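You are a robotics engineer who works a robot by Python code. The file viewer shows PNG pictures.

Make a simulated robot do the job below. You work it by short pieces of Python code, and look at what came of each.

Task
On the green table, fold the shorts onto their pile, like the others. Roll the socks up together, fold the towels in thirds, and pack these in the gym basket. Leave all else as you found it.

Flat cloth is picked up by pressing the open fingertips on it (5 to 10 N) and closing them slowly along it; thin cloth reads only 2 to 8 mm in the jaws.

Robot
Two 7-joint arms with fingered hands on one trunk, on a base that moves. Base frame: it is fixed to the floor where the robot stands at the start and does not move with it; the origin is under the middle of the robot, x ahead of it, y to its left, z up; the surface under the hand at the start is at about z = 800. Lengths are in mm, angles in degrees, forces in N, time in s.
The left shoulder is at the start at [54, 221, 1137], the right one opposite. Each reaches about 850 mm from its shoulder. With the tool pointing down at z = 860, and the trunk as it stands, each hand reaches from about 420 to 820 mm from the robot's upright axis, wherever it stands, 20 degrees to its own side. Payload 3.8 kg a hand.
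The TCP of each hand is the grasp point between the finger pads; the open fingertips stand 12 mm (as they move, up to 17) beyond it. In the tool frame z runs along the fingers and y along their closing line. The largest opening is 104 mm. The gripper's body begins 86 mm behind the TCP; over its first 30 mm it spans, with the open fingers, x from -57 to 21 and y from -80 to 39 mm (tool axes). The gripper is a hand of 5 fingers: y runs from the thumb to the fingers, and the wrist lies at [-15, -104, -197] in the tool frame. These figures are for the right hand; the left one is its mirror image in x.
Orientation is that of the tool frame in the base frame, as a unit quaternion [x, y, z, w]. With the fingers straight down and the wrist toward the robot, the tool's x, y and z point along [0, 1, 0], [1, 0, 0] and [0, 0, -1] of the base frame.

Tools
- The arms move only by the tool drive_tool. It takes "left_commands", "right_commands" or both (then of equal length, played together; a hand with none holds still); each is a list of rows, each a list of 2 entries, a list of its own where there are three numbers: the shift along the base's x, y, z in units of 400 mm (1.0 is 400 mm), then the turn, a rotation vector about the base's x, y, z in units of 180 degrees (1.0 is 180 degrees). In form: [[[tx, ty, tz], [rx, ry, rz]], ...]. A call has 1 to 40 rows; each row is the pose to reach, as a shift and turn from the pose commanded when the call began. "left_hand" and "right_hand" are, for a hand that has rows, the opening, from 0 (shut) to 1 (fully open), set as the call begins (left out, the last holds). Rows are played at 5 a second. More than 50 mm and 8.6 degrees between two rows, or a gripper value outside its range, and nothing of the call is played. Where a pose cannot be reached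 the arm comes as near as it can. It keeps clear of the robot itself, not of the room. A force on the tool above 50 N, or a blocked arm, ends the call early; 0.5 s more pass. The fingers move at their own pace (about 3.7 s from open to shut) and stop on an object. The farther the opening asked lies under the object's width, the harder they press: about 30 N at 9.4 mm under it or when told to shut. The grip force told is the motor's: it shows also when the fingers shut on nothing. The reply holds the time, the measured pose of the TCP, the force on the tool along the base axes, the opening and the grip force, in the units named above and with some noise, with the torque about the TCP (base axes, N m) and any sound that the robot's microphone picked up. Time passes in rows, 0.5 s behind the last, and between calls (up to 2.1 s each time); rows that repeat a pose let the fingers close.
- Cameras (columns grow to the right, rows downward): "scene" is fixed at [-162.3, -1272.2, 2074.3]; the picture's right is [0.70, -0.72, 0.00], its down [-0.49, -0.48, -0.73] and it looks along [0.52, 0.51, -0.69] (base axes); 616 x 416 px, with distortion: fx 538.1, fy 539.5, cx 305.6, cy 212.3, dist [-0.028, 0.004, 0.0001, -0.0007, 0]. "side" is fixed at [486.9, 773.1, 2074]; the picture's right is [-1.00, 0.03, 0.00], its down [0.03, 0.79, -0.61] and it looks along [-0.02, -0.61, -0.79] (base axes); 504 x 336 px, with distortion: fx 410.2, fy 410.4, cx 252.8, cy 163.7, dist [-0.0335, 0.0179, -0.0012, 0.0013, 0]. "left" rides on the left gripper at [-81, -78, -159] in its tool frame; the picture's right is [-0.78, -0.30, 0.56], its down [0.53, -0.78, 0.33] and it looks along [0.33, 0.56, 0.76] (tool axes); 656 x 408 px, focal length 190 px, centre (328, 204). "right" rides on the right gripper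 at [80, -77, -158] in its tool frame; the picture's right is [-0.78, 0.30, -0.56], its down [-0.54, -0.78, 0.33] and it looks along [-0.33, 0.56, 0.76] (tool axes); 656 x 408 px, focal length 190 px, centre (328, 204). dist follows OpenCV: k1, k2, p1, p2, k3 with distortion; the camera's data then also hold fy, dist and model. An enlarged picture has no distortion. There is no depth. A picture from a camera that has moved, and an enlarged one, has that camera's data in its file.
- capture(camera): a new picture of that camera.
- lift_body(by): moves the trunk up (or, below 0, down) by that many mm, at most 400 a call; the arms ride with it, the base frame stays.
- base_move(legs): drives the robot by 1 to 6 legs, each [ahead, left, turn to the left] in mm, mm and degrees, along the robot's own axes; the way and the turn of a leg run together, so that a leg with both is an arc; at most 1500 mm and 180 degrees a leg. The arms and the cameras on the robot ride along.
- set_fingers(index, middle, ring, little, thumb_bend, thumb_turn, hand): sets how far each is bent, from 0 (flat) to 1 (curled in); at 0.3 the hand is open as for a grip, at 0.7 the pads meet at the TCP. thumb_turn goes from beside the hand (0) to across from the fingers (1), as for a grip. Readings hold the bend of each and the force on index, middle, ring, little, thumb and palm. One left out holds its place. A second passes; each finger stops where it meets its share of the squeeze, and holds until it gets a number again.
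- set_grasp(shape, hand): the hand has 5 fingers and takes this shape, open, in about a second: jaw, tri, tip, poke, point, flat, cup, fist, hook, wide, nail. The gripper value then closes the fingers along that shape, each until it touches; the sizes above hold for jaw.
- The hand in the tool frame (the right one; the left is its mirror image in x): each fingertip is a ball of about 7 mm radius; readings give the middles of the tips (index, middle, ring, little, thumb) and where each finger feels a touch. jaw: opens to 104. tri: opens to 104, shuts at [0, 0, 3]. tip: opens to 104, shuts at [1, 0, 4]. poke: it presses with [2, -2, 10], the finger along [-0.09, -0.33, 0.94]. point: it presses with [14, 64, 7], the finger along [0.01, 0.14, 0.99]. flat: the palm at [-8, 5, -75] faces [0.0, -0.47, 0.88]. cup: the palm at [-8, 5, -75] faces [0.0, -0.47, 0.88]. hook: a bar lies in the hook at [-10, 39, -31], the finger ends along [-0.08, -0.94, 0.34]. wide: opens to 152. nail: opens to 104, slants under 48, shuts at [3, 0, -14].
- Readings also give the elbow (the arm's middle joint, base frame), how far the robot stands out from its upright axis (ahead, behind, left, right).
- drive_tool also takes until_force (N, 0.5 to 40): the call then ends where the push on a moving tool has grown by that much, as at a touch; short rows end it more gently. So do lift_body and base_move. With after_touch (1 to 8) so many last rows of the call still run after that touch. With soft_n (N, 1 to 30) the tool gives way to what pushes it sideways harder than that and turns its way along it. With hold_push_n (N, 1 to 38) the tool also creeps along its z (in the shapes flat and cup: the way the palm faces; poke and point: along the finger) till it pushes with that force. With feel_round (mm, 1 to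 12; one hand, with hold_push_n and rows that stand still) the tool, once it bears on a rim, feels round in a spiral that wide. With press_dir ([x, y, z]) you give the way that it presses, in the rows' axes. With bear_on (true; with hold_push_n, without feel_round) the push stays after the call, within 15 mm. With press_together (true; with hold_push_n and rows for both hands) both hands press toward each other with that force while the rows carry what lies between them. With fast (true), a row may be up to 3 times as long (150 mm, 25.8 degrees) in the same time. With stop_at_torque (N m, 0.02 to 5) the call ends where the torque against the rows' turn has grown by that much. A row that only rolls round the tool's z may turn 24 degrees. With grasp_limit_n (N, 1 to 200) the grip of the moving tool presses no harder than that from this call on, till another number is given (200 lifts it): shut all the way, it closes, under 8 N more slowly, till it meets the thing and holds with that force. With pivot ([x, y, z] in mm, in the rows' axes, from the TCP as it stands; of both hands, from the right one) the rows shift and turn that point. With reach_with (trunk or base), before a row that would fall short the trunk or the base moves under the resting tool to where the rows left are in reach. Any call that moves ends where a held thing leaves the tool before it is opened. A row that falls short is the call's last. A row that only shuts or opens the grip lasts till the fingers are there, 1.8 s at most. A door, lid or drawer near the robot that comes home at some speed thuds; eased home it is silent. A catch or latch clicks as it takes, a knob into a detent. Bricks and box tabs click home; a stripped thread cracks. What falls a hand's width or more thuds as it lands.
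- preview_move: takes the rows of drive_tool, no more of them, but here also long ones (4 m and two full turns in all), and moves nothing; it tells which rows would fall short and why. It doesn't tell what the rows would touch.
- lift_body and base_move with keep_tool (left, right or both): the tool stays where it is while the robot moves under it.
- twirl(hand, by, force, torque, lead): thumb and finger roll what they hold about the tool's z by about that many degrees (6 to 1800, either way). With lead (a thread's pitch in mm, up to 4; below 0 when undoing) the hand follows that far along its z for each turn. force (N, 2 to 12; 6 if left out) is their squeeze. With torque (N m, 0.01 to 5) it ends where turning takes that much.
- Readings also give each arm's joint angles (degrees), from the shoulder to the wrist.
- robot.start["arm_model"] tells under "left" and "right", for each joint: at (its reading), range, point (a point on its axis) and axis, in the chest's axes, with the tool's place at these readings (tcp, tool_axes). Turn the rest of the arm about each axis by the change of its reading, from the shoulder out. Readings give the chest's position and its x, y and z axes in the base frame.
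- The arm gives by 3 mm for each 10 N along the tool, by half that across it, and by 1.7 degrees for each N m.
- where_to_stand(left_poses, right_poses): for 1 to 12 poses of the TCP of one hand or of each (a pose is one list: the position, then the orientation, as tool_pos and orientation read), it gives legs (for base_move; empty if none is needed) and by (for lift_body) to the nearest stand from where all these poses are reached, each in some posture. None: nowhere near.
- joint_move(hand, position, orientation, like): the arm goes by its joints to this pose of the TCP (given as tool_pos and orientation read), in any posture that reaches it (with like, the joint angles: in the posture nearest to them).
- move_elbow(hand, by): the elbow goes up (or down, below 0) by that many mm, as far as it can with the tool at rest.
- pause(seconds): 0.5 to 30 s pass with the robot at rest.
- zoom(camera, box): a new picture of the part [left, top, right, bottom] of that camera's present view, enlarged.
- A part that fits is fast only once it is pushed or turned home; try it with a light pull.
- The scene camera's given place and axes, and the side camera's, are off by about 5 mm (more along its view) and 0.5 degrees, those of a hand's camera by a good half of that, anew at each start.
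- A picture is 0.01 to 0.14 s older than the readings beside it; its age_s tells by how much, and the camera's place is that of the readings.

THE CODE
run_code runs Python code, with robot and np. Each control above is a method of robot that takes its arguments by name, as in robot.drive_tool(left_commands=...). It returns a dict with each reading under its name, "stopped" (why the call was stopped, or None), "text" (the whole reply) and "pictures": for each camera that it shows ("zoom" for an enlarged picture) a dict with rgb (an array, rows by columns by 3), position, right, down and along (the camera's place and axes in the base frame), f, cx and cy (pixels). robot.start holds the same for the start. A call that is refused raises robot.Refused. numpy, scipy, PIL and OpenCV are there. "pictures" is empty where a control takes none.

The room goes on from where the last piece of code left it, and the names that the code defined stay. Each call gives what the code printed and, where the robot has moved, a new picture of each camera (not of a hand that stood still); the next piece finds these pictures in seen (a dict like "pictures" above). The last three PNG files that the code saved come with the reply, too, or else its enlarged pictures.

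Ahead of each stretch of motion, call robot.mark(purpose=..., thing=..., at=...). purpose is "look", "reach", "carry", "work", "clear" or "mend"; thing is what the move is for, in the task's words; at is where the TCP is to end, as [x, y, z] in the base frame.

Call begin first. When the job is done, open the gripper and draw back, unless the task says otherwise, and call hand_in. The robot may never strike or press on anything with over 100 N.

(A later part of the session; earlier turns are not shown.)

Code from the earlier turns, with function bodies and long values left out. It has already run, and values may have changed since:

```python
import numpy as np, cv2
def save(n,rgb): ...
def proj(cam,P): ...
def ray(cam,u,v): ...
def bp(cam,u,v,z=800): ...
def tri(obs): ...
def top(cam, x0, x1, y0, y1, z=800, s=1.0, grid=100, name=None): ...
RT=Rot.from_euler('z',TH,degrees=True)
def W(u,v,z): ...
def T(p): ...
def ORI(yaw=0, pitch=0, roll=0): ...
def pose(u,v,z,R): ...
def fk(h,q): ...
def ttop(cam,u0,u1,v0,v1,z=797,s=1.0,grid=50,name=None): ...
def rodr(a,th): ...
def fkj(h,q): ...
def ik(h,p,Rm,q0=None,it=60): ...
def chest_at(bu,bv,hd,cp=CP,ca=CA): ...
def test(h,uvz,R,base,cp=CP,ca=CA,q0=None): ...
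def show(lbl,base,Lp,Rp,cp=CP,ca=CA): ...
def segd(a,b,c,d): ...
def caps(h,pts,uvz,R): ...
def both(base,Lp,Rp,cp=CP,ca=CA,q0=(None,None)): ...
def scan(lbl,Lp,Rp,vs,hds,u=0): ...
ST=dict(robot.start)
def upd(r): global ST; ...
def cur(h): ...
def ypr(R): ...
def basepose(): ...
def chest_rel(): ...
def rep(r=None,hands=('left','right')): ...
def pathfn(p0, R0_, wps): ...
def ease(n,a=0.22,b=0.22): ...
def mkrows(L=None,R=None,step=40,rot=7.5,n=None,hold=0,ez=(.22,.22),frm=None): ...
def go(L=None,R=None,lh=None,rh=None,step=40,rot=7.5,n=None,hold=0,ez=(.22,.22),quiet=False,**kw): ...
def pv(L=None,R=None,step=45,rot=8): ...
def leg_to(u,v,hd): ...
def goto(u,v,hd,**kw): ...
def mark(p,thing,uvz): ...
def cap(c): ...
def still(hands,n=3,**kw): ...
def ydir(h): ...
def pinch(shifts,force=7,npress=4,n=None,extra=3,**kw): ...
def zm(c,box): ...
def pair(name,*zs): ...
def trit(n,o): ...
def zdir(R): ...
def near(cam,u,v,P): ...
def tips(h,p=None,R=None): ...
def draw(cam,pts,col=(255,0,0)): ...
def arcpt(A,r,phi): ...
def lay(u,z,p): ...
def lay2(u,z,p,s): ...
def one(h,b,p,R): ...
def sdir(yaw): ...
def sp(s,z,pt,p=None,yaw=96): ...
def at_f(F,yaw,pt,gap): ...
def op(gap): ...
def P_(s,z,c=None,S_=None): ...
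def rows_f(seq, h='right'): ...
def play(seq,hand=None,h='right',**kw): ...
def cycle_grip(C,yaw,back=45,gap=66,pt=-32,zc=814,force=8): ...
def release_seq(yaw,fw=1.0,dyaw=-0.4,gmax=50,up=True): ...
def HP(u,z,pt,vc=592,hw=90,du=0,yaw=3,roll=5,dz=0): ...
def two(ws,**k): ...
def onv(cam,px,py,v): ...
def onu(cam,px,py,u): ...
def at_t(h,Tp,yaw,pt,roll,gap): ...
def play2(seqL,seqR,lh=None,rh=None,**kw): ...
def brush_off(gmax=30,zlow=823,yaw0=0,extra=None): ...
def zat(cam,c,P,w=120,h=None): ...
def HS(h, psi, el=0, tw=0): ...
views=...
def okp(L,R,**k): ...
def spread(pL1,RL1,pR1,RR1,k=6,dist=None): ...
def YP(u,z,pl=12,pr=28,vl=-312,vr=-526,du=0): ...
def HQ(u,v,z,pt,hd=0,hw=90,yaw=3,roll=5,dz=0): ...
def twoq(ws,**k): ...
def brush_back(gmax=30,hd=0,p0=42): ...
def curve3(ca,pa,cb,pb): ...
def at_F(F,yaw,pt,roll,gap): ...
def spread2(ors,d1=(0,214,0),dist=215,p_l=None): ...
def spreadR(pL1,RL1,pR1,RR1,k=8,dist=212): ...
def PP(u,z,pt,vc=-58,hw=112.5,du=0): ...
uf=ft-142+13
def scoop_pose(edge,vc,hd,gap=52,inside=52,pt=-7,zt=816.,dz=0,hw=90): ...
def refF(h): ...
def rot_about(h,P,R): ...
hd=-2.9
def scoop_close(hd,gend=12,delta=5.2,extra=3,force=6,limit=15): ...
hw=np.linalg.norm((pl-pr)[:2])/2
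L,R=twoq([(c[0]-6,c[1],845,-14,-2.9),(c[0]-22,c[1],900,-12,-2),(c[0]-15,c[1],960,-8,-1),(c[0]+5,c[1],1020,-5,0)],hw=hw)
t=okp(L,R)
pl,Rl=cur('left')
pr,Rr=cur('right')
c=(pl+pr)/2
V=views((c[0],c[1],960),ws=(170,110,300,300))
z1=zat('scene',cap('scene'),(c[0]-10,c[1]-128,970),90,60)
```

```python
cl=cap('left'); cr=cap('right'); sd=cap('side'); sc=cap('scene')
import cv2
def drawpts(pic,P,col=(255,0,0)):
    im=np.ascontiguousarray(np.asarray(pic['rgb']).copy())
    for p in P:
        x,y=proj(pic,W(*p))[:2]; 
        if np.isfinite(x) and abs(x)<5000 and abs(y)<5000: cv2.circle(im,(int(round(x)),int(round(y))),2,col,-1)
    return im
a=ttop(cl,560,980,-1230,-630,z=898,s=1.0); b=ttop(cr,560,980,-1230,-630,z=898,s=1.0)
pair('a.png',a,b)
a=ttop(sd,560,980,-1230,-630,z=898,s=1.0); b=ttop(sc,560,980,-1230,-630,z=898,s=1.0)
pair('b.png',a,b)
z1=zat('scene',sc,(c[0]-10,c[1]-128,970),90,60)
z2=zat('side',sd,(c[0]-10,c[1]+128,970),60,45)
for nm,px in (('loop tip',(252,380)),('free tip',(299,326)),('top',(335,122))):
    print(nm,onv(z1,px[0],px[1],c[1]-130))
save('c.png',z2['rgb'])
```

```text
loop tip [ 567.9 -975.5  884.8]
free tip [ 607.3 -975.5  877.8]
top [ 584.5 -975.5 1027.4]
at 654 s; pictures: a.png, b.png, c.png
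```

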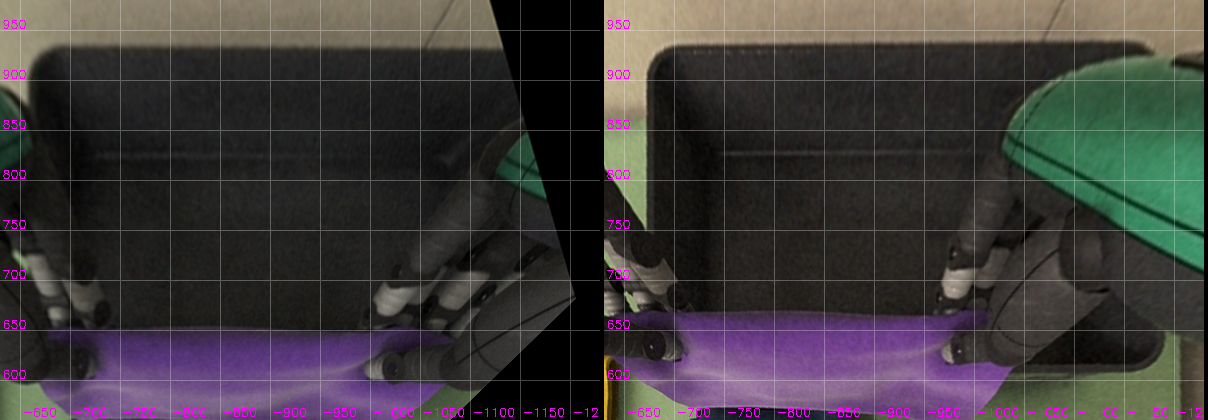

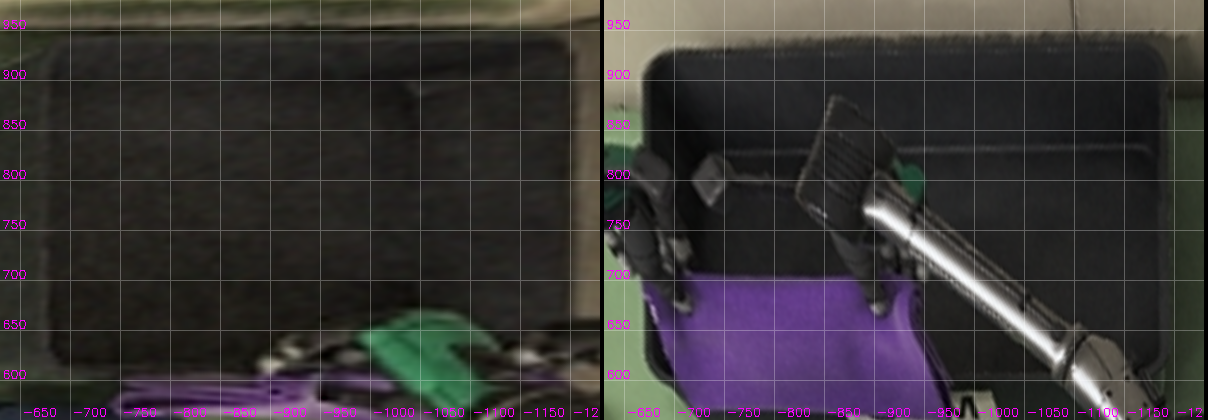

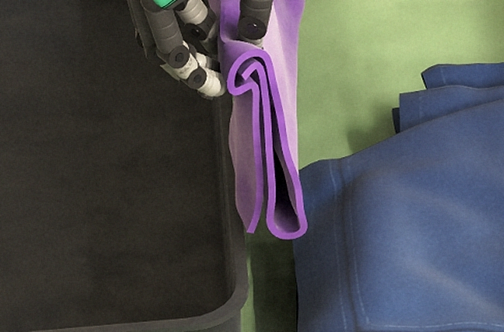

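```python
for v in (-705,-717,-730):
  for nm,px in (('loop tip',(287,238)),('free tip',(250,230)),('top',(248,50)),('crease',(235,93))):
    print(nm,onv(z2,px[0],px[1],v))
for v in (-965,-975,-985):
  for nm,px in (('loop tip',(252,380)),('free tip',(299,326)),('top',(335,122)),('thumb',(238,115))):
    print(nm,onv(z1,px[0],px[1],v))
print(proj(z1,W(*tips('right')[4])),proj(z2,W(*tips('left')[4])),proj(z2,W(*tips('left')[2])))
```

```text
loop tip [ 575.  -705.   926.5]
free tip [ 596.1 -705.   934.6]
top [ 584.9 -705.  1058.7]
crease [ 595. -705. 1031.]
loop tip [ 575.2 -717.   916.9]
free tip [ 596.4 -717.   925. ]
top [ 585.2 -717.  1050.2]
crease [ 595.3 -717.  1022.2]
loop tip [ 575.3 -730.   906.4]
free tip [ 596.7 -730.   914.7]
top [ 585.4 -730.  1040.9]
crease [ 595.7 -730.  1012.8]
loop tip [ 600.4 -965.   839.3]
free tip [ 641.2 -965.   832. ]
top [ 617.6 -965.   987.4]
thumb [ 513.3 -965.  1091.5]
loop tip [ 569.6 -975.   882.5]
free tip [ 609.  -975.   875.4]
top [ 586.2 -975.  1025.3]
thumb [ 485.5 -975.  1125.8]
loop tip [ 538.8 -985.   925.6]
free tip [ 576.8 -985.   918.8]
top [ 554.8 -985.  1063.3]
thumb [ 457.8 -985.  1160.1]
[231.1  87.4] [256.9  55.1] [225.5  91.4]
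at 654 s; pictures: none, as the robot has not moved
```

```python
pl,Rl=cur('left'); pr,Rr=cur('right'); hw=np.linalg.norm((pl-pr)[:2])/2
def lay_path(vc,dz=0,uend=778,hw=90,du=0):
    return twoq([(645+du,vc+6,1012+dz*.3,-10,0),(676+du,vc,965+dz*.8,-17,0),(688+du,vc,924+dz,-19,0),(712+du,vc,908+dz,-13,0),(742+du*.7,vc,892+dz,-4,0),(766+du*.4,vc,864+dz,4,0),(uend,vc,829+dz,10,0)],hw=hw)
L,R=lay_path(-865,hw=hw)
print([ (both(basepose(),l,r_),int(test('right',*r_,basepose())[0][3])) for l,r_ in zip(L,R)])
t=okp(L,R); print(t)
if 'every row' in t:
    mark('carry','purple towel',R[-1][0])
    r=go(L,R,step=15,ez=(.2,.2))
    print(tips('left').round(1),tips('right').round(1))
    V=views((740,-865,830),ws=(170,110,300,300)); pair('b.png',V['scene'],V['side']); pair('c.png',V['left'],V['right'])
    z1=zat('scene',cap('scene'),(730,-995,820),90,60); save('a.png',z1['rgb'])
```

```text
[((33, 34, 3), 76), ((32, 34, 1), 55), ((33, 35, 1), 46), ((32, 37, 2), 45), ((31, 37, 4), 46), ((30, 37, 4), 45), ((30, 36, 4), 44)]
every row is in reach
left [ 777.6 -775.6  829.9] ypr [-3.1  9.7 -4.8] F [ 0.  -2.   0.8] gap 0.0 gf 14.6 ff [0.0, 0.0, 0.0, 0.0, 0.1, 0.1] q [ 83  10 -86  40  52 -38  45] elb [ 351. -600. 1071.]
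right [ 777.6 -952.7  830.3] ypr [ 3.  10.3  5.1] F [0.1 1.1 1.2] gap 0.0 gf 14.8 ff [0.0, 0.0, 0.1, 0.0, 0.1, 0.1] q [ 82  15 -85  43  54 -36  42] elb [  344. -1115.  1070.]
t 660.2 base [  14.  -842.7   -0.4] chest [  13.4   -0.3 1150.8] snd []
[[ 779.8 -788.1  827.5]
 [ 783.2 -767.   823.8]
 [ 779.1 -749.1  827.3]
 [ 779.7 -732.7  838.9]
 [ 760.5 -779.1  824.4]] [[ 785.3 -948.   826.9]
 [ 784.9 -963.7  824.7]
 [ 779.9 -980.4  827.9]
 [ 778.8 -995.5  839. ]
 [ 765.2 -952.6  825.6]]
at 660 s; pictures: scene, right, left, side, b.png, c.png, a.png
```

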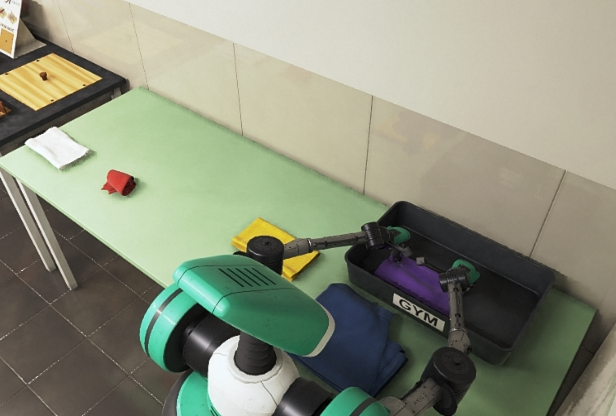

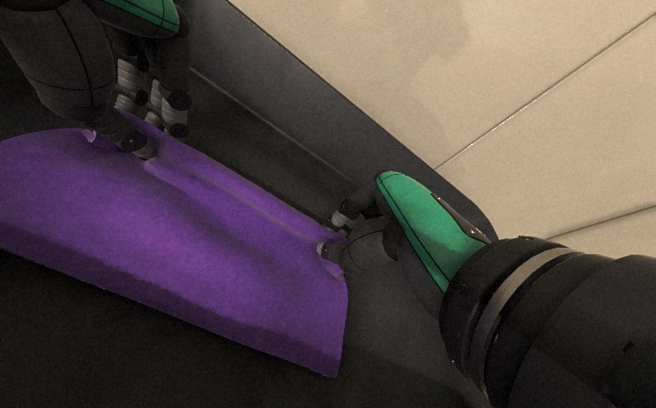

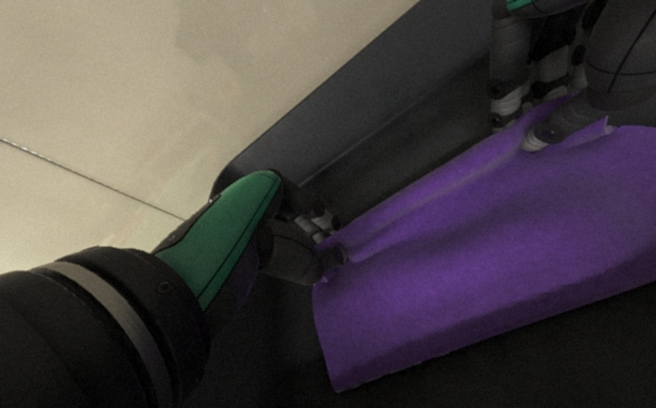

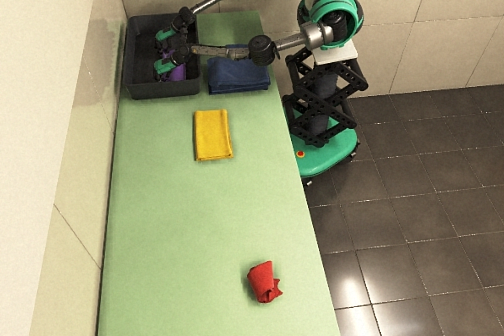

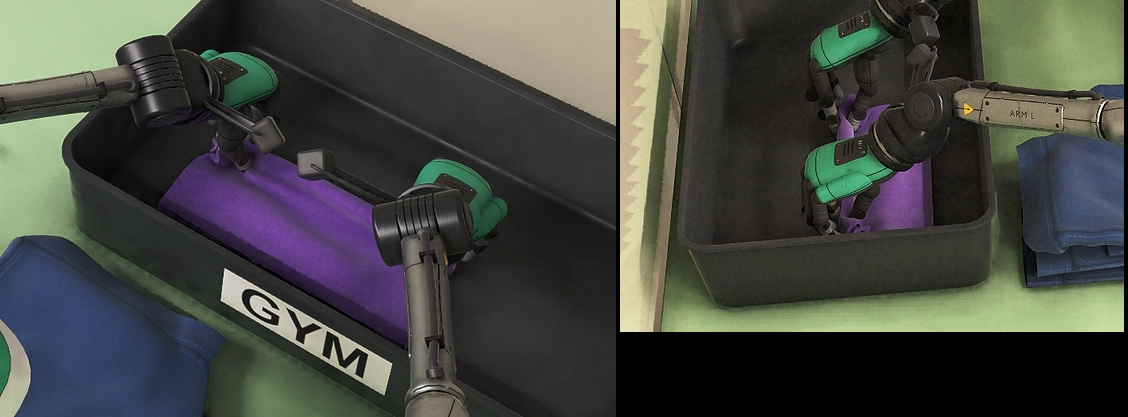

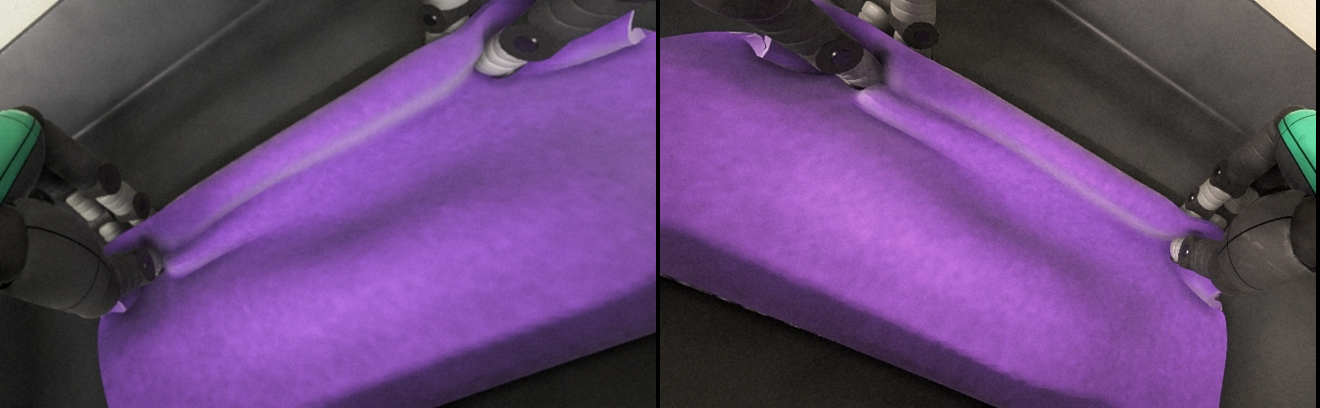

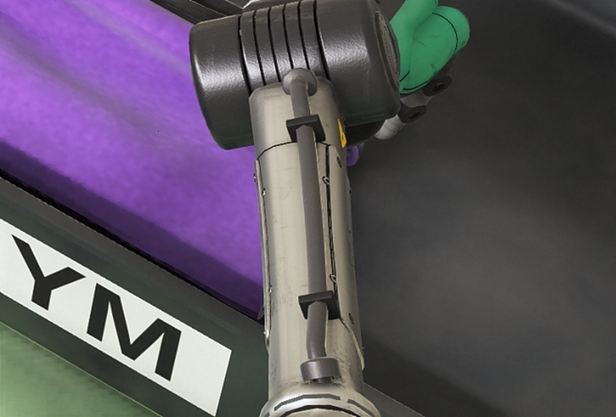

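```python
sd=cap('side'); sc=cap('scene'); cl=cap('left'); cr=cap('right')
z2=zat('side',sd,(740,-745,825),42,28); z1=zat('scene',sc,(740,-745,825),52,35)
def bright(z,g=0.6):
    im=np.asarray(z['rgb'] if isinstance(z,dict) else z).astype(float)/255; return (im**g*255).astype(np.uint8)
pair('a.png',bright(z2),bright(z1))
z3=zat('right',cr,(755,-745,825),110,70); z4=zat('left',cl,(755,-985,825),110,70)
pair('b.png',bright(z3),bright(z4))
a=ttop(cl,600,860,-1030,-700,z=815,s=1.8); b=ttop(cr,600,860,-1030,-700,z=815,s=1.8)
pair('c.png',bright(a),bright(b))
```

```text
at 660 s; pictures: a.png, b.png, c.png
```

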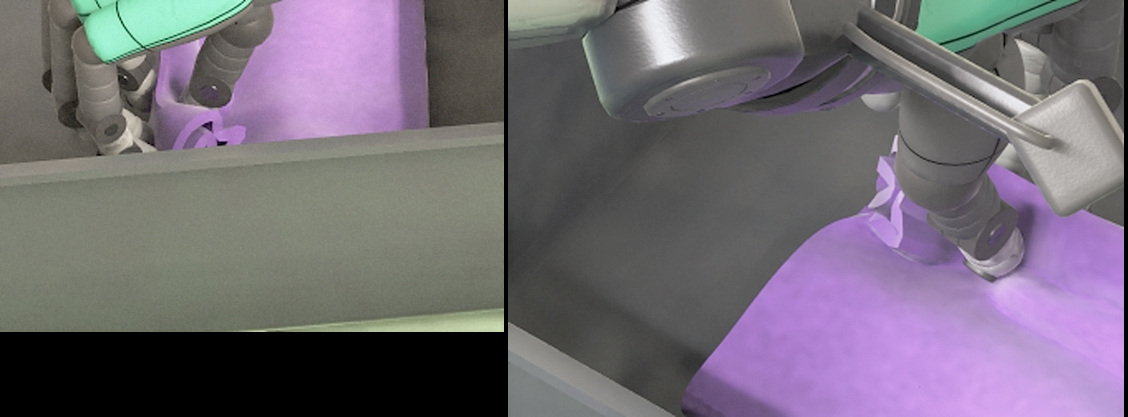

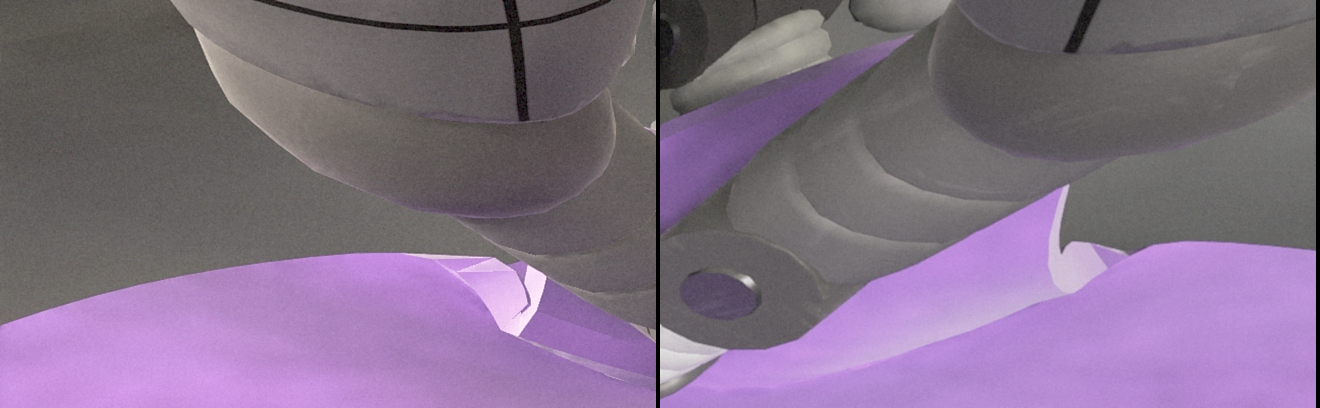

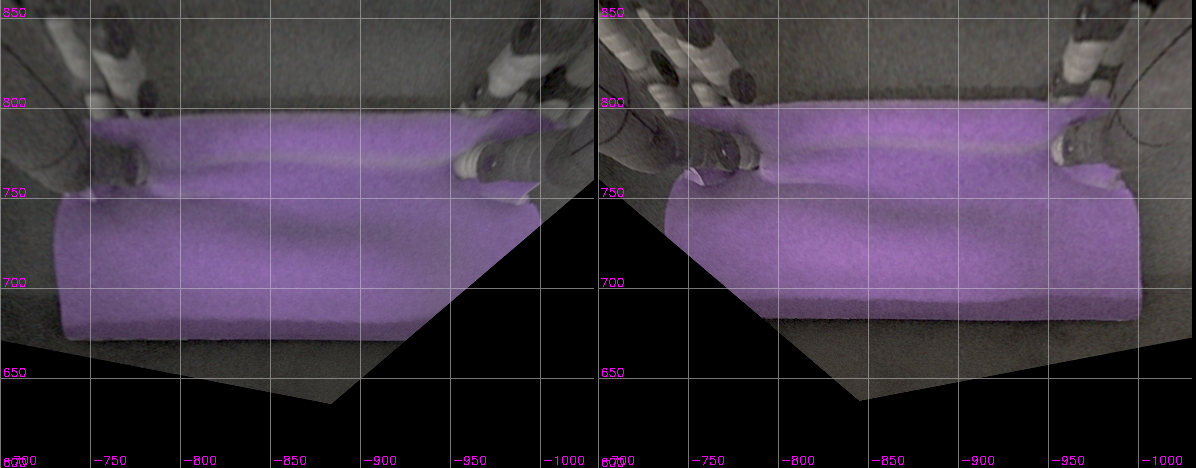

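```python
def tproj(cam,Pt):
    # table pts (N,3) -> pixels, pinhole
    Pw=RT.apply(Pt)-np.array(cam['position']); x=Pw@np.array(cam['right']); y=Pw@np.array(cam['down']); z=Pw@np.array(cam['along'])
    return np.stack([cam['cx']+cam['f']*x/z,cam['cy']+cam['f']*y/z],-1)
print(np.allclose(W(700,-800,820),RT.apply([700,-800,820])))
def ortho(cam,us,vs,z):
    U,Vv=np.meshgrid(us,vs,indexing='ij'); P=np.stack([U,Vv,np.full_like(U,z)],-1).reshape(-1,3)
    px=tproj(cam,P).reshape(len(us),len(vs),2).astype(np.float32)
    g=np.asarray(cam['rgb']).astype(np.float32).mean(2)
    return cv2.remap(g,px[...,0],px[...,1],cv2.INTER_LINEAR,borderValue=0)
def profile(ca,cb,u0,u1,v0,v1,zs=np.arange(790,860,1.),du=5):
    us=np.arange(u0,u1,.5); vs=np.arange(v0,v1,.5); S=[]
    for z in zs:
        A=ortho(ca,us,vs,z); B=ortho(cb,us,vs,z)
        hp=lambda I:(cv2.GaussianBlur(I,(0,0),1.5)-cv2.GaussianBlur(I,(0,0),8))
        A=hp(A);B=hp(B); best=None
        for sh in range(-30,31,1):
            Bs=np.roll(B,sh,0); k=int(du*2*2)
            from scipy.ndimage import uniform_filter1d as uf
            n=uf((A*Bs).sum(1),k)/np.sqrt(uf((A*A).sum(1),k)*uf((Bs*Bs).sum(1),k)+1e-9)
            best=n if best is None else np.maximum(best,n)
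        S.append(best)
    S=np.array(S); idx=range(0,len(us),int(du*2))
    return [(us[i],zs[S[:,i].argmax()],round(float(S[:,i].max()),2)) for i in idx]
zl=zat('left',cl,(730,-865,820),260,170); zr=zat('right',cr,(730,-865,820),260,170)
pair('a.png',bright(zl),bright(zr))
for v0,v1 in ((-860,-800),(-930,-870)):
    print([(int(a),int(b),c_) for a,b,c_ in profile(zl,zr,670,805,v0,v1)])
```

```text
True
[(670, 837, 0.71), (675, 858, 0.53), (680, 859, 0.65), (685, 845, 0.51), (690, 828, 0.46), (695, 835, 0.64), (700, 808, 0.74), (705, 808, 0.75), (710, 808, 0.84), (715, 808, 0.77), (720, 850, 0.79), (725, 841, 0.79), (730, 806, 0.88), (735, 805, 0.94), (740, 803, 0.95), (745, 824, 0.93), (750, 803, 0.96), (755, 803, 0.97), (760, 800, 0.97), (765, 807, 0.96), (770, 809, 0.97), (775, 804, 0.95), (780, 797, 0.9), (785, 839, 0.87), (790, 832, 0.89), (795, 822, 0.9), (800, 820, 0.87)]
[(670, 821, 0.75), (675, 849, 0.64), (680, 835, 0.5), (685, 790, 0.35), (690, 814, 0.3), (695, 791, 0.45), (700, 803, 0.54), (705, 803, 0.65), (710, 819, 0.79), (715, 818, 0.88), (720, 818, 0.91), (725, 817, 0.95), (730, 814, 0.97), (735, 810, 0.96), (740, 807, 0.93), (745, 806, 0.88), (750, 805, 0.91), (755, 834, 0.87), (760, 826, 0.88), (765, 818, 0.92), (770, 810, 0.95), (775, 805, 0.91), (780, 797, 0.89), (785, 792, 0.86), (790, 830, 0.86), (795, 824, 0.9), (800, 818, 0.84)]
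at 660 s; pictures: a.png
```

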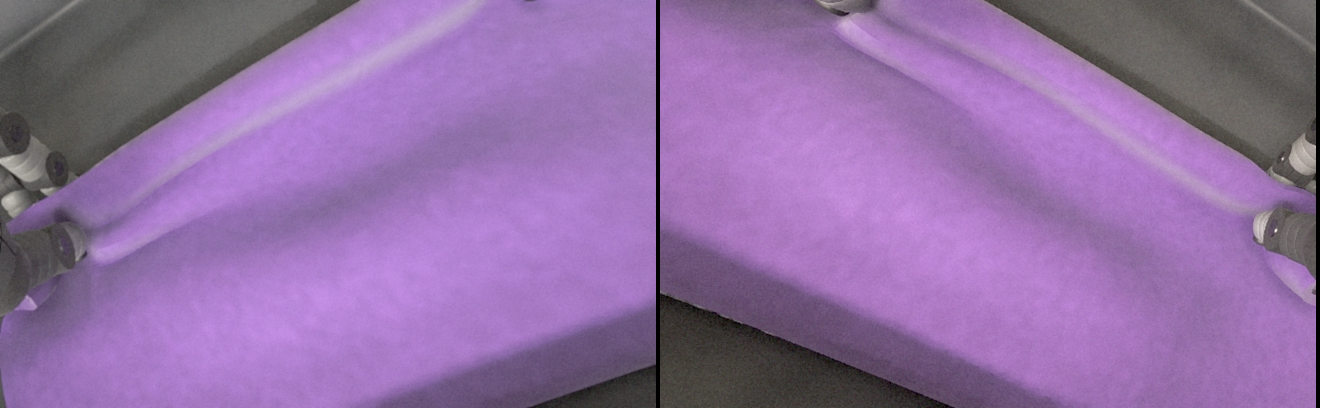

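```python
from scipy.ndimage import gaussian_filter as gf, uniform_filter as uff
def avg_zoom(cam,c,P,w,h,n=4):
    zs=[zat(cam,c,P,w,h) for i in range(n)]; z=dict(zs[0]); z['rgb']=np.mean([np.asarray(q['rgb'],float) for q in zs],0); return z
def profile(ca,cb,u0,u1,v0,v1,zs=np.arange(780,870,1.),du=8,shs=range(10,36,2)):
    us=np.arange(u0,u1,.5); vs=np.arange(v0,v1,.5); S=[]
    def hp(I):
        I=np.log(I+10); J=gf(I,1.5)-gf(I,7); J=J-gf(J,(0,10)); return J/np.sqrt(gf(J*J,12)+1e-7)
    for z in zs:
        A=hp(ortho(ca,us,vs,z)); s=[]
        for sh in shs:
            B=hp(ortho(cb,us+sh*.5,vs,z)); k=int(du*2*1.5)
            s.append(uf((A*B).sum(1),k)/np.sqrt(uf((A*A).sum(1),k)*uf((B*B).sum(1),k)+1e-9))
        S.append(s)
    S=np.array(S); out=[]
    for i in range(0,len(us),int(du*2)):
        a,b=np.unravel_index(S[:,:,i].argmax(),S.shape[:2]); out.append((int(us[i]),int(zs[a]),list(shs)[b]*.5,round(float(S[a,b,i]),2)))
    return out
from scipy.ndimage import uniform_filter1d as uf
zl=avg_zoom('left',cl,(730,-865,820),260,170); zr=avg_zoom('right',cr,(730,-865,820),260,170)
for v0,v1 in ((-860,-800),(-930,-870)):
    print(profile(zl,zr,674,800,v0,v1))
```

```text
[(674, 780, 5.0, 0.32), (682, 786, 5.0, 0.14), (690, 844, 17.0, 0.14), (698, 815, 6.0, 0.43), (706, 808, 11.0, 0.72), (714, 808, 11.0, 0.65), (722, 806, 11.0, 0.6), (730, 807, 10.0, 0.74), (738, 804, 10.0, 0.84), (746, 801, 10.0, 0.84), (754, 800, 9.0, 0.81), (762, 805, 9.0, 0.83), (770, 807, 9.0, 0.8), (778, 827, 7.0, 0.47), (786, 805, 17.0, 0.25), (794, 785, 14.0, 0.34)]
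[(674, 808, 11.0, 0.3), (682, 809, 12.0, 0.3), (690, 811, 12.0, 0.48), (698, 813, 11.0, 0.6), (706, 816, 11.0, 0.66), (714, 818, 10.0, 0.79), (722, 816, 10.0, 0.82), (730, 813, 9.0, 0.67), (738, 809, 9.0, 0.77), (746, 807, 9.0, 0.83), (754, 805, 9.0, 0.87), (762, 807, 8.0, 0.88), (770, 810, 8.0, 0.63), (778, 833, 6.0, 0.27), (786, 787, 13.0, 0.29), (794, 808, 10.0, 0.29)]
at 660 s; pictures: 1232_zoom.png, 1233_zoom.png, 1234_zoom.png
```

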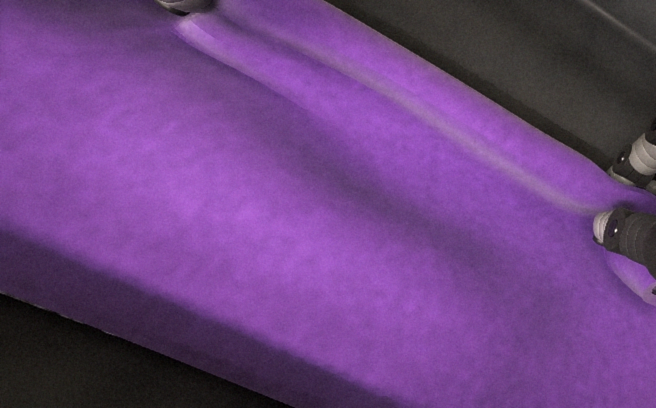

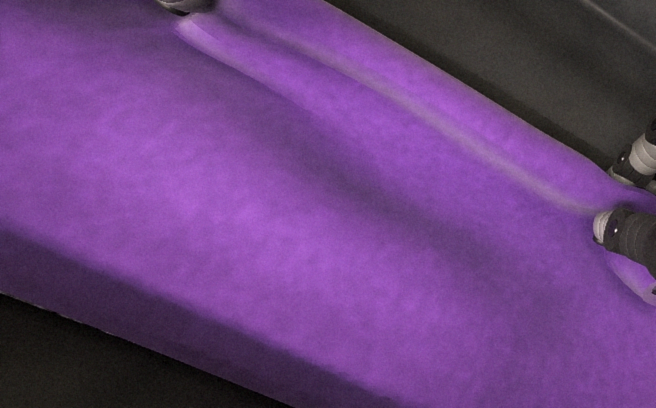

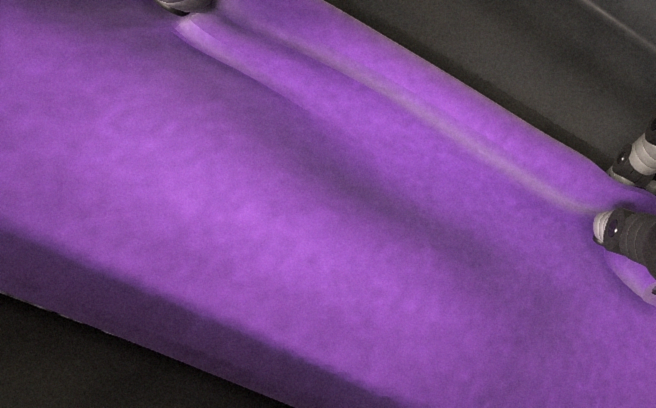

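```python
sd=cap('side')
z=zat('side',sd,(150,-843,800),150,100)
im=np.ascontiguousarray(bright(z))
for u in (100,150,200,250):
    for v,col in ((-843,(255,0,0)),(-700,(0,255,255))):
        x,y=proj(z,W(u,v,798)); cv2.circle(im,(int(x),int(y)),2,col,-1); cv2.putText(im,str(u),(int(x)-10,int(y)-5),0,.35,col)
save('a.png',im)
print(ST['stands out'],ST['trunk travel left (down, up)'])
for base in [(14,-843,0),(14,-900,0),(30,-905,0),(45,-905,0)]:
  for (u,z_,pt) in [(785,855,10),(800,830,10),(810,830,15),(825,830,20)]:
    Lp,Rp=HQ(u,-918,z_,pt)
    print(base,(u,z_,pt),both(base,Lp,Rp),int(test('left',*Lp,base)[0][3]),int(test('right',*Rp,base)[0][3]))
```

```text
[800.0, 370.0, 330.0, 350.0] [-223.0, 234.0]
(14, -843, 0) (785, 855, 10) (20, 42, 6) 28 47
(14, -843, 0) (800, 830, 10) None 19 32
(14, -843, 0) (810, 830, 15) None 19 34
(14, -843, 0) (825, 830, 20) None 19 29
(14, -900, 0) (785, 855, 10) (29, 36, 6) 40 44
(14, -900, 0) (800, 830, 10) (16, 26, 6) 18 27
(14, -900, 0) (810, 830, 15) (20, 28, 6) 22 30
(14, -900, 0) (825, 830, 20) (9, 22, 5) 10 23
(30, -905, 0) (785, 855, 10) (34, 39, 6) 50 52
(30, -905, 0) (800, 830, 10) (29, 34, 6) 38 41
(30, -905, 0) (810, 830, 15) (29, 35, 6) 39 42
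(30, -905, 0) (825, 830, 20) (28, 33, 5) 35 39
(45, -905, 0) (785, 855, 10) (36, 42, 6) 57 59
(45, -905, 0) (800, 830, 10) (32, 38, 6) 47 50
(45, -905, 0) (810, 830, 15) (33, 39, 6) 48 51
(45, -905, 0) (825, 830, 20) (31, 37, 5) 45 48
at 660 s; pictures: a.png
```

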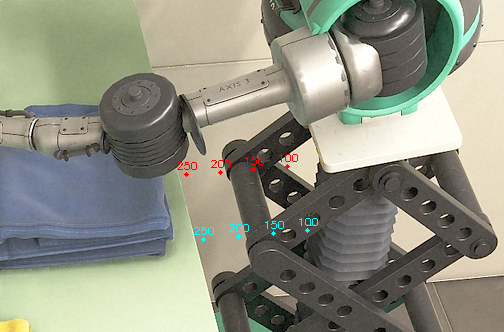

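```python
L,R=twoq([(782,-865,850,10,0)],hw=hw)
mark('carry','purple towel',(808,-1010,850))
r=go(L,R,step=8,quiet=True)
r=goto(41,-902,0)
sd=cap('side'); sc=cap('scene'); cl=cap('left'); cr=cap('right')
pl,Rl=cur('left'); pr,Rr=cur('right'); c=(pl+pr)/2; print(c)
z2=zat('side',sd,(750,c[1]+128,825),48,32); z1=zat('scene',sc,(750,c[1]-128,825),80,54)
pair('a.png',bright(z2),bright(z1))
a=ttop(cl,620,880,-1090,-760,z=815,s=1.8); b=ttop(cr,620,880,-1090,-760,z=815,s=1.8)
pair('c.png',bright(a),bright(b))
```

```text
left [ 808.  -831.4  849.4] ypr [-2.6 10.5 -5.2] F [-0.  -2.5 -0.2] gap 0.0 gf 14.5 ff [0.1, 0.0, 0.0, 0.0, 0.0, 0.0] q [ 84  11 -85  41  52 -39  45] elb [ 378. -656. 1078.]
right [  808.6 -1008.7   850.1] ypr [3.5 9.7 4.9] F [-0.2  1.  -0.2] gap 0.0 gf 15.0 ff [0.0, 0.0, 0.0, 0.1, 0.0, 0.0] q [ 84  15 -84  43  56 -39  39] elb [  374. -1172.  1078.]
t 664.1 base [  38.6 -905.2   -0.1] chest [  14.8    3.3 1150.9] snd []
[ 808.3 -920.1  849.8]
at 664 s; pictures: scene, right, left, side, a.png, c.png
```

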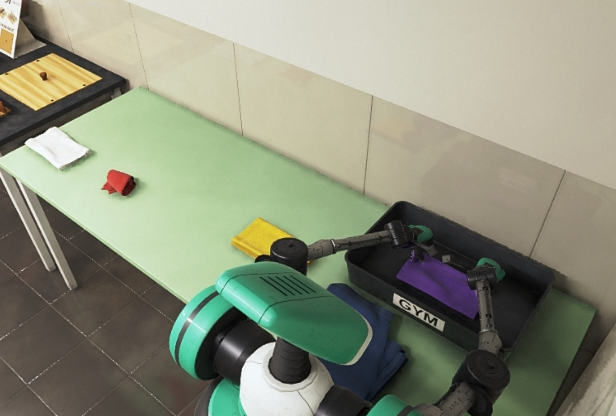

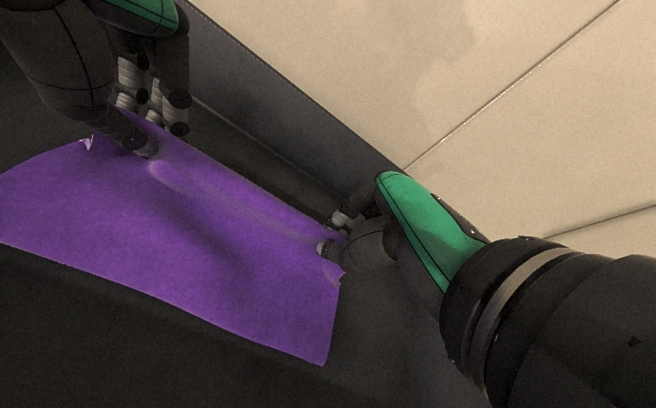

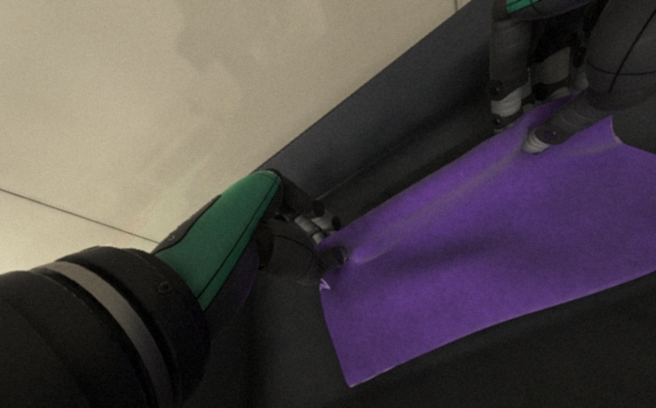

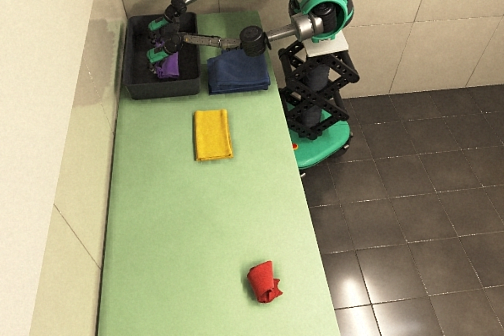

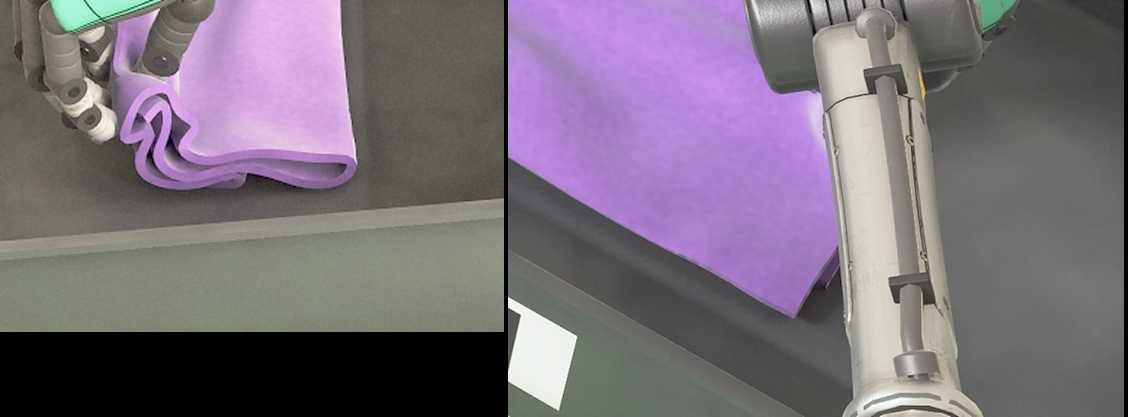

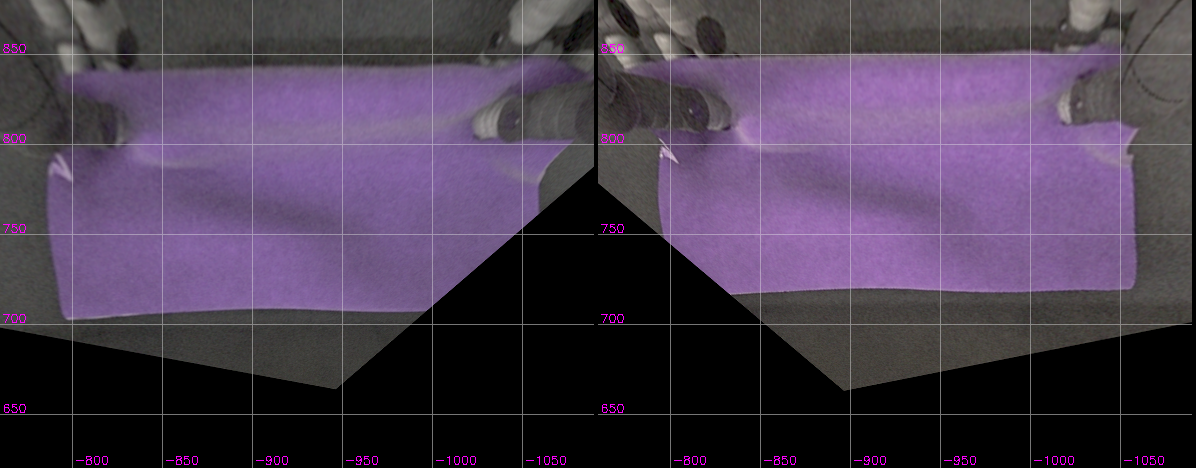

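```python
z2=avg_zoom('side',sd,(765,-790,815),30,20); z1=avg_zoom('scene',sc,(735,-1050,810),36,24)
pair('a.png',bright(z2),bright(z1))
for nm,px in (('loop tip',(400,190)),):
    pass
print(proj(z2,W(750,-790,806)),proj(z2,W(800,-790,806)),proj(z2,W(750,-790,826)))
```

```text
[318.5 186.5] [155.1 200.3] [308.1 136. ]
at 664 s; pictures: a.png
```

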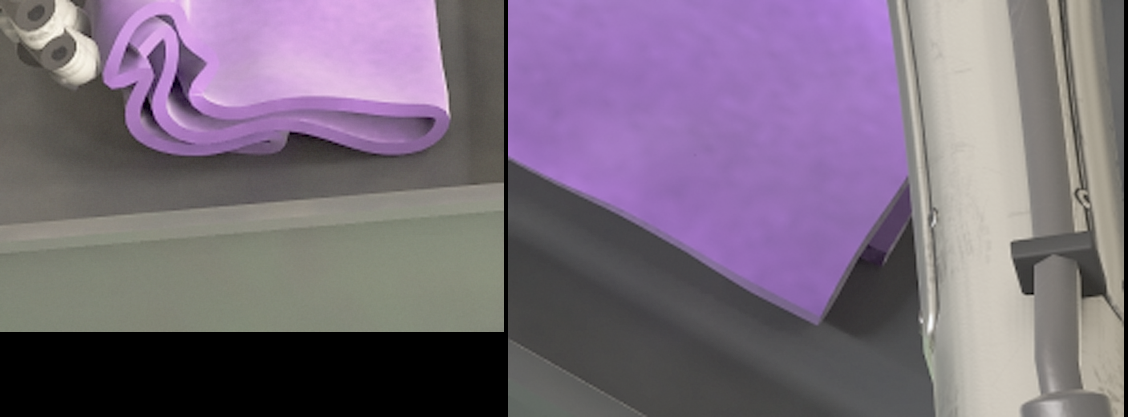

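```python
print('floor by loop',onv(z2,400,155,-800),onv(z2,190,155,-800))
vc=-920
L,R=twoq([(790,vc,885,10,0),(755,vc,922,10,0),(715,vc,938,9,0),(664,vc,936,8,0)],hw=hw)
t=okp(L,R); print(t)
if 'every row' in t:
    mark('mend','purple towel',R[-1][0])
    r=go(L,R,step=14,ez=(.2,.35))
    sd=cap('side'); sc=cap('scene')
    z2=avg_zoom('side',sd,(665,-792,865),54,36); z1=avg_zoom('scene',sc,(660,-1050,870),75,50)
    pair('a.png',bright(z2),bright(z1))
```

```text
floor by loop [ 724.7 -800.   807.3] [ 788.1 -800.   814.2]
every row is in reach
left [ 664.3 -832.4  935.9] ypr [-3.   7.8 -4.9] F [-0.2 -1.1 -0.4] gap 0.0 gf 15.0 ff [0.0, 0.1, 0.1, 0.1, 0.1, 0.0] q [ 90  37 -85  97  46 -64  67] elb [ 342. -530. 1113.]
right [  664.1 -1009.5   935.7] ypr [3.1 7.7 5. ] F [ 0.   0.2 -0.2] gap 0.0 gf 14.9 ff [0.0, 0.0, 0.0, 0.1, 0.0, 0.0] q [ 89  42 -84  98  48 -62  63] elb [  325. -1300.  1112.]
t 668.2 base [  38.6 -905.1   -0.2] chest [  15.4    2.  1151. ] snd []
at 669 s; pictures: scene, right, left, side, a.png
```

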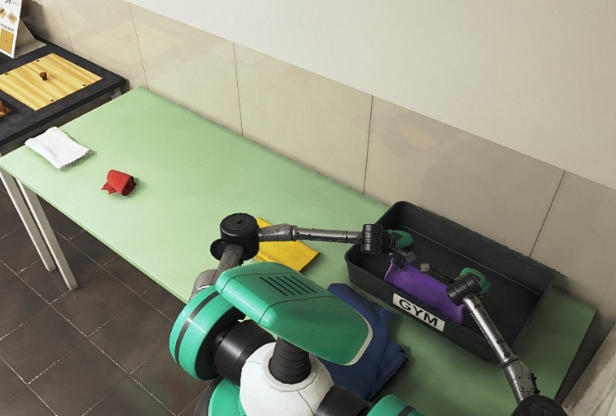

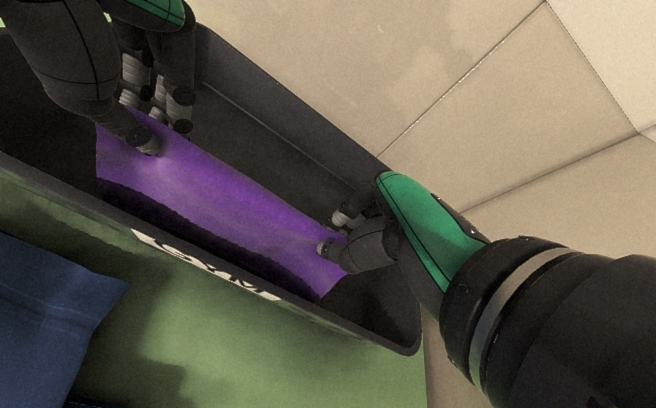

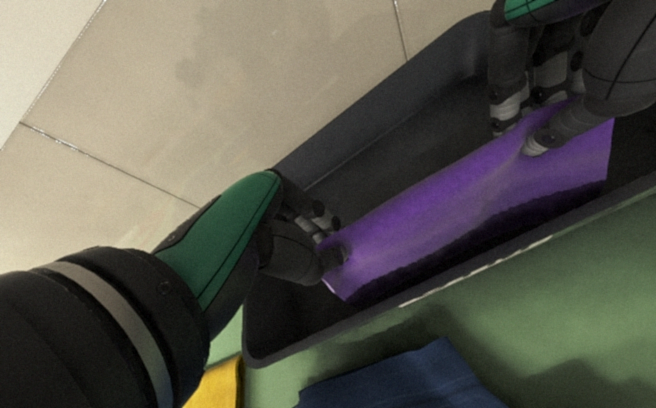

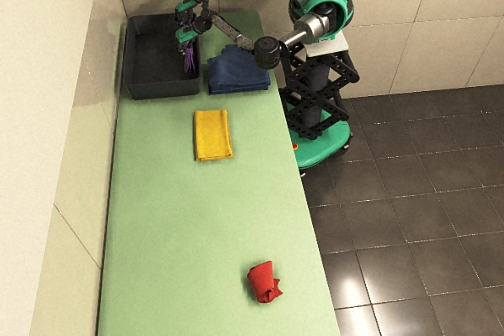

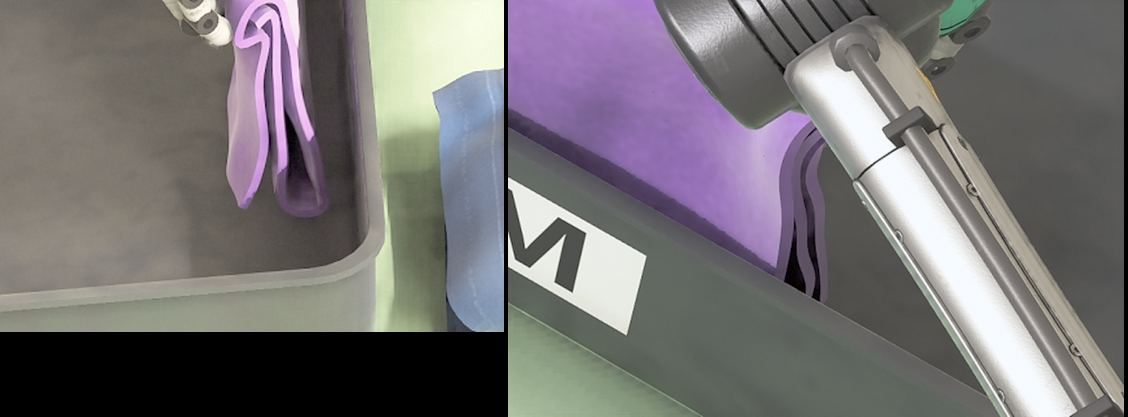

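```python
for nm,px in (('loop tip',(308,217)),('free tip',(245,207)),('free belly',(264,150)),('top',(268,5)),('free edge far',(228,150))):
    print(nm,onv(z2,px[0],px[1],-800))
z3=avg_zoom('side',sd,(660,-800,830),27,18); save('a.png',bright(z3,0.5))
print(proj(z3,W(660,-800,807)),proj(z3,W(660,-800,827)))
```

```text
loop tip [ 641.8 -800.   826.4]
free tip [ 672.4 -800.   836. ]
free belly [ 658.5 -800.   870.6]
top [ 646.  -800.   956.3]
free edge far [ 676.2 -800.   872.4]
[268.8 227.6] [260.8 177. ]
at 669 s; pictures: a.png
```

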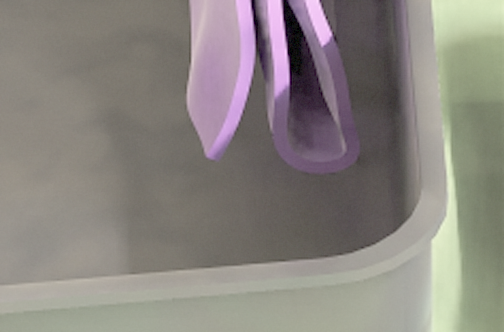

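```python
L,R=twoq([(672,vc,916,9,0),(692,vc,907,10,0),(730,vc,900,11,0),(772,vc,890,12,0)],hw=hw)
t=okp(L,R); print(t)
if 'every row' in t:
    mark('carry','purple towel',R[-1][0])
    r=go(L,R,step=13,ez=(.2,.2))
    sd=cap('side'); sc=cap('scene')
    z2=avg_zoom('side',sd,(750,-795,845),45,30); z1=avg_zoom('scene',sc,(740,-1050,840),75,50)
    pair('a.png',bright(z2),bright(z1))
```

```text
every row is in reach
left [ 771.6 -831.4  889.6] ypr [-3.1 11.8 -4.9] F [-0.5 -2.1 -0.3] gap 0.0 gf 15.0 ff [0.1, 0.1, 0.0, 0.1, 0.0, 0.1] q [ 87  23 -86  65  45 -48  57] elb [ 370. -596. 1093.]
right [  772.1 -1008.7   890. ] ypr [ 3.1 12.4  5.1] F [-0.4  0.8 -0.1] gap 0.0 gf 15.5 ff [0.0, 0.0, 0.0, 0.0, 0.1, 0.0] q [ 86  28 -85  68  46 -46  55] elb [  361. -1234.  1091.]
t 671.6 base [  38.6 -905.1   -0.2] chest [  15.4    2.  1150.8] snd []
at 672 s; pictures: scene, right, left, side, a.png
```

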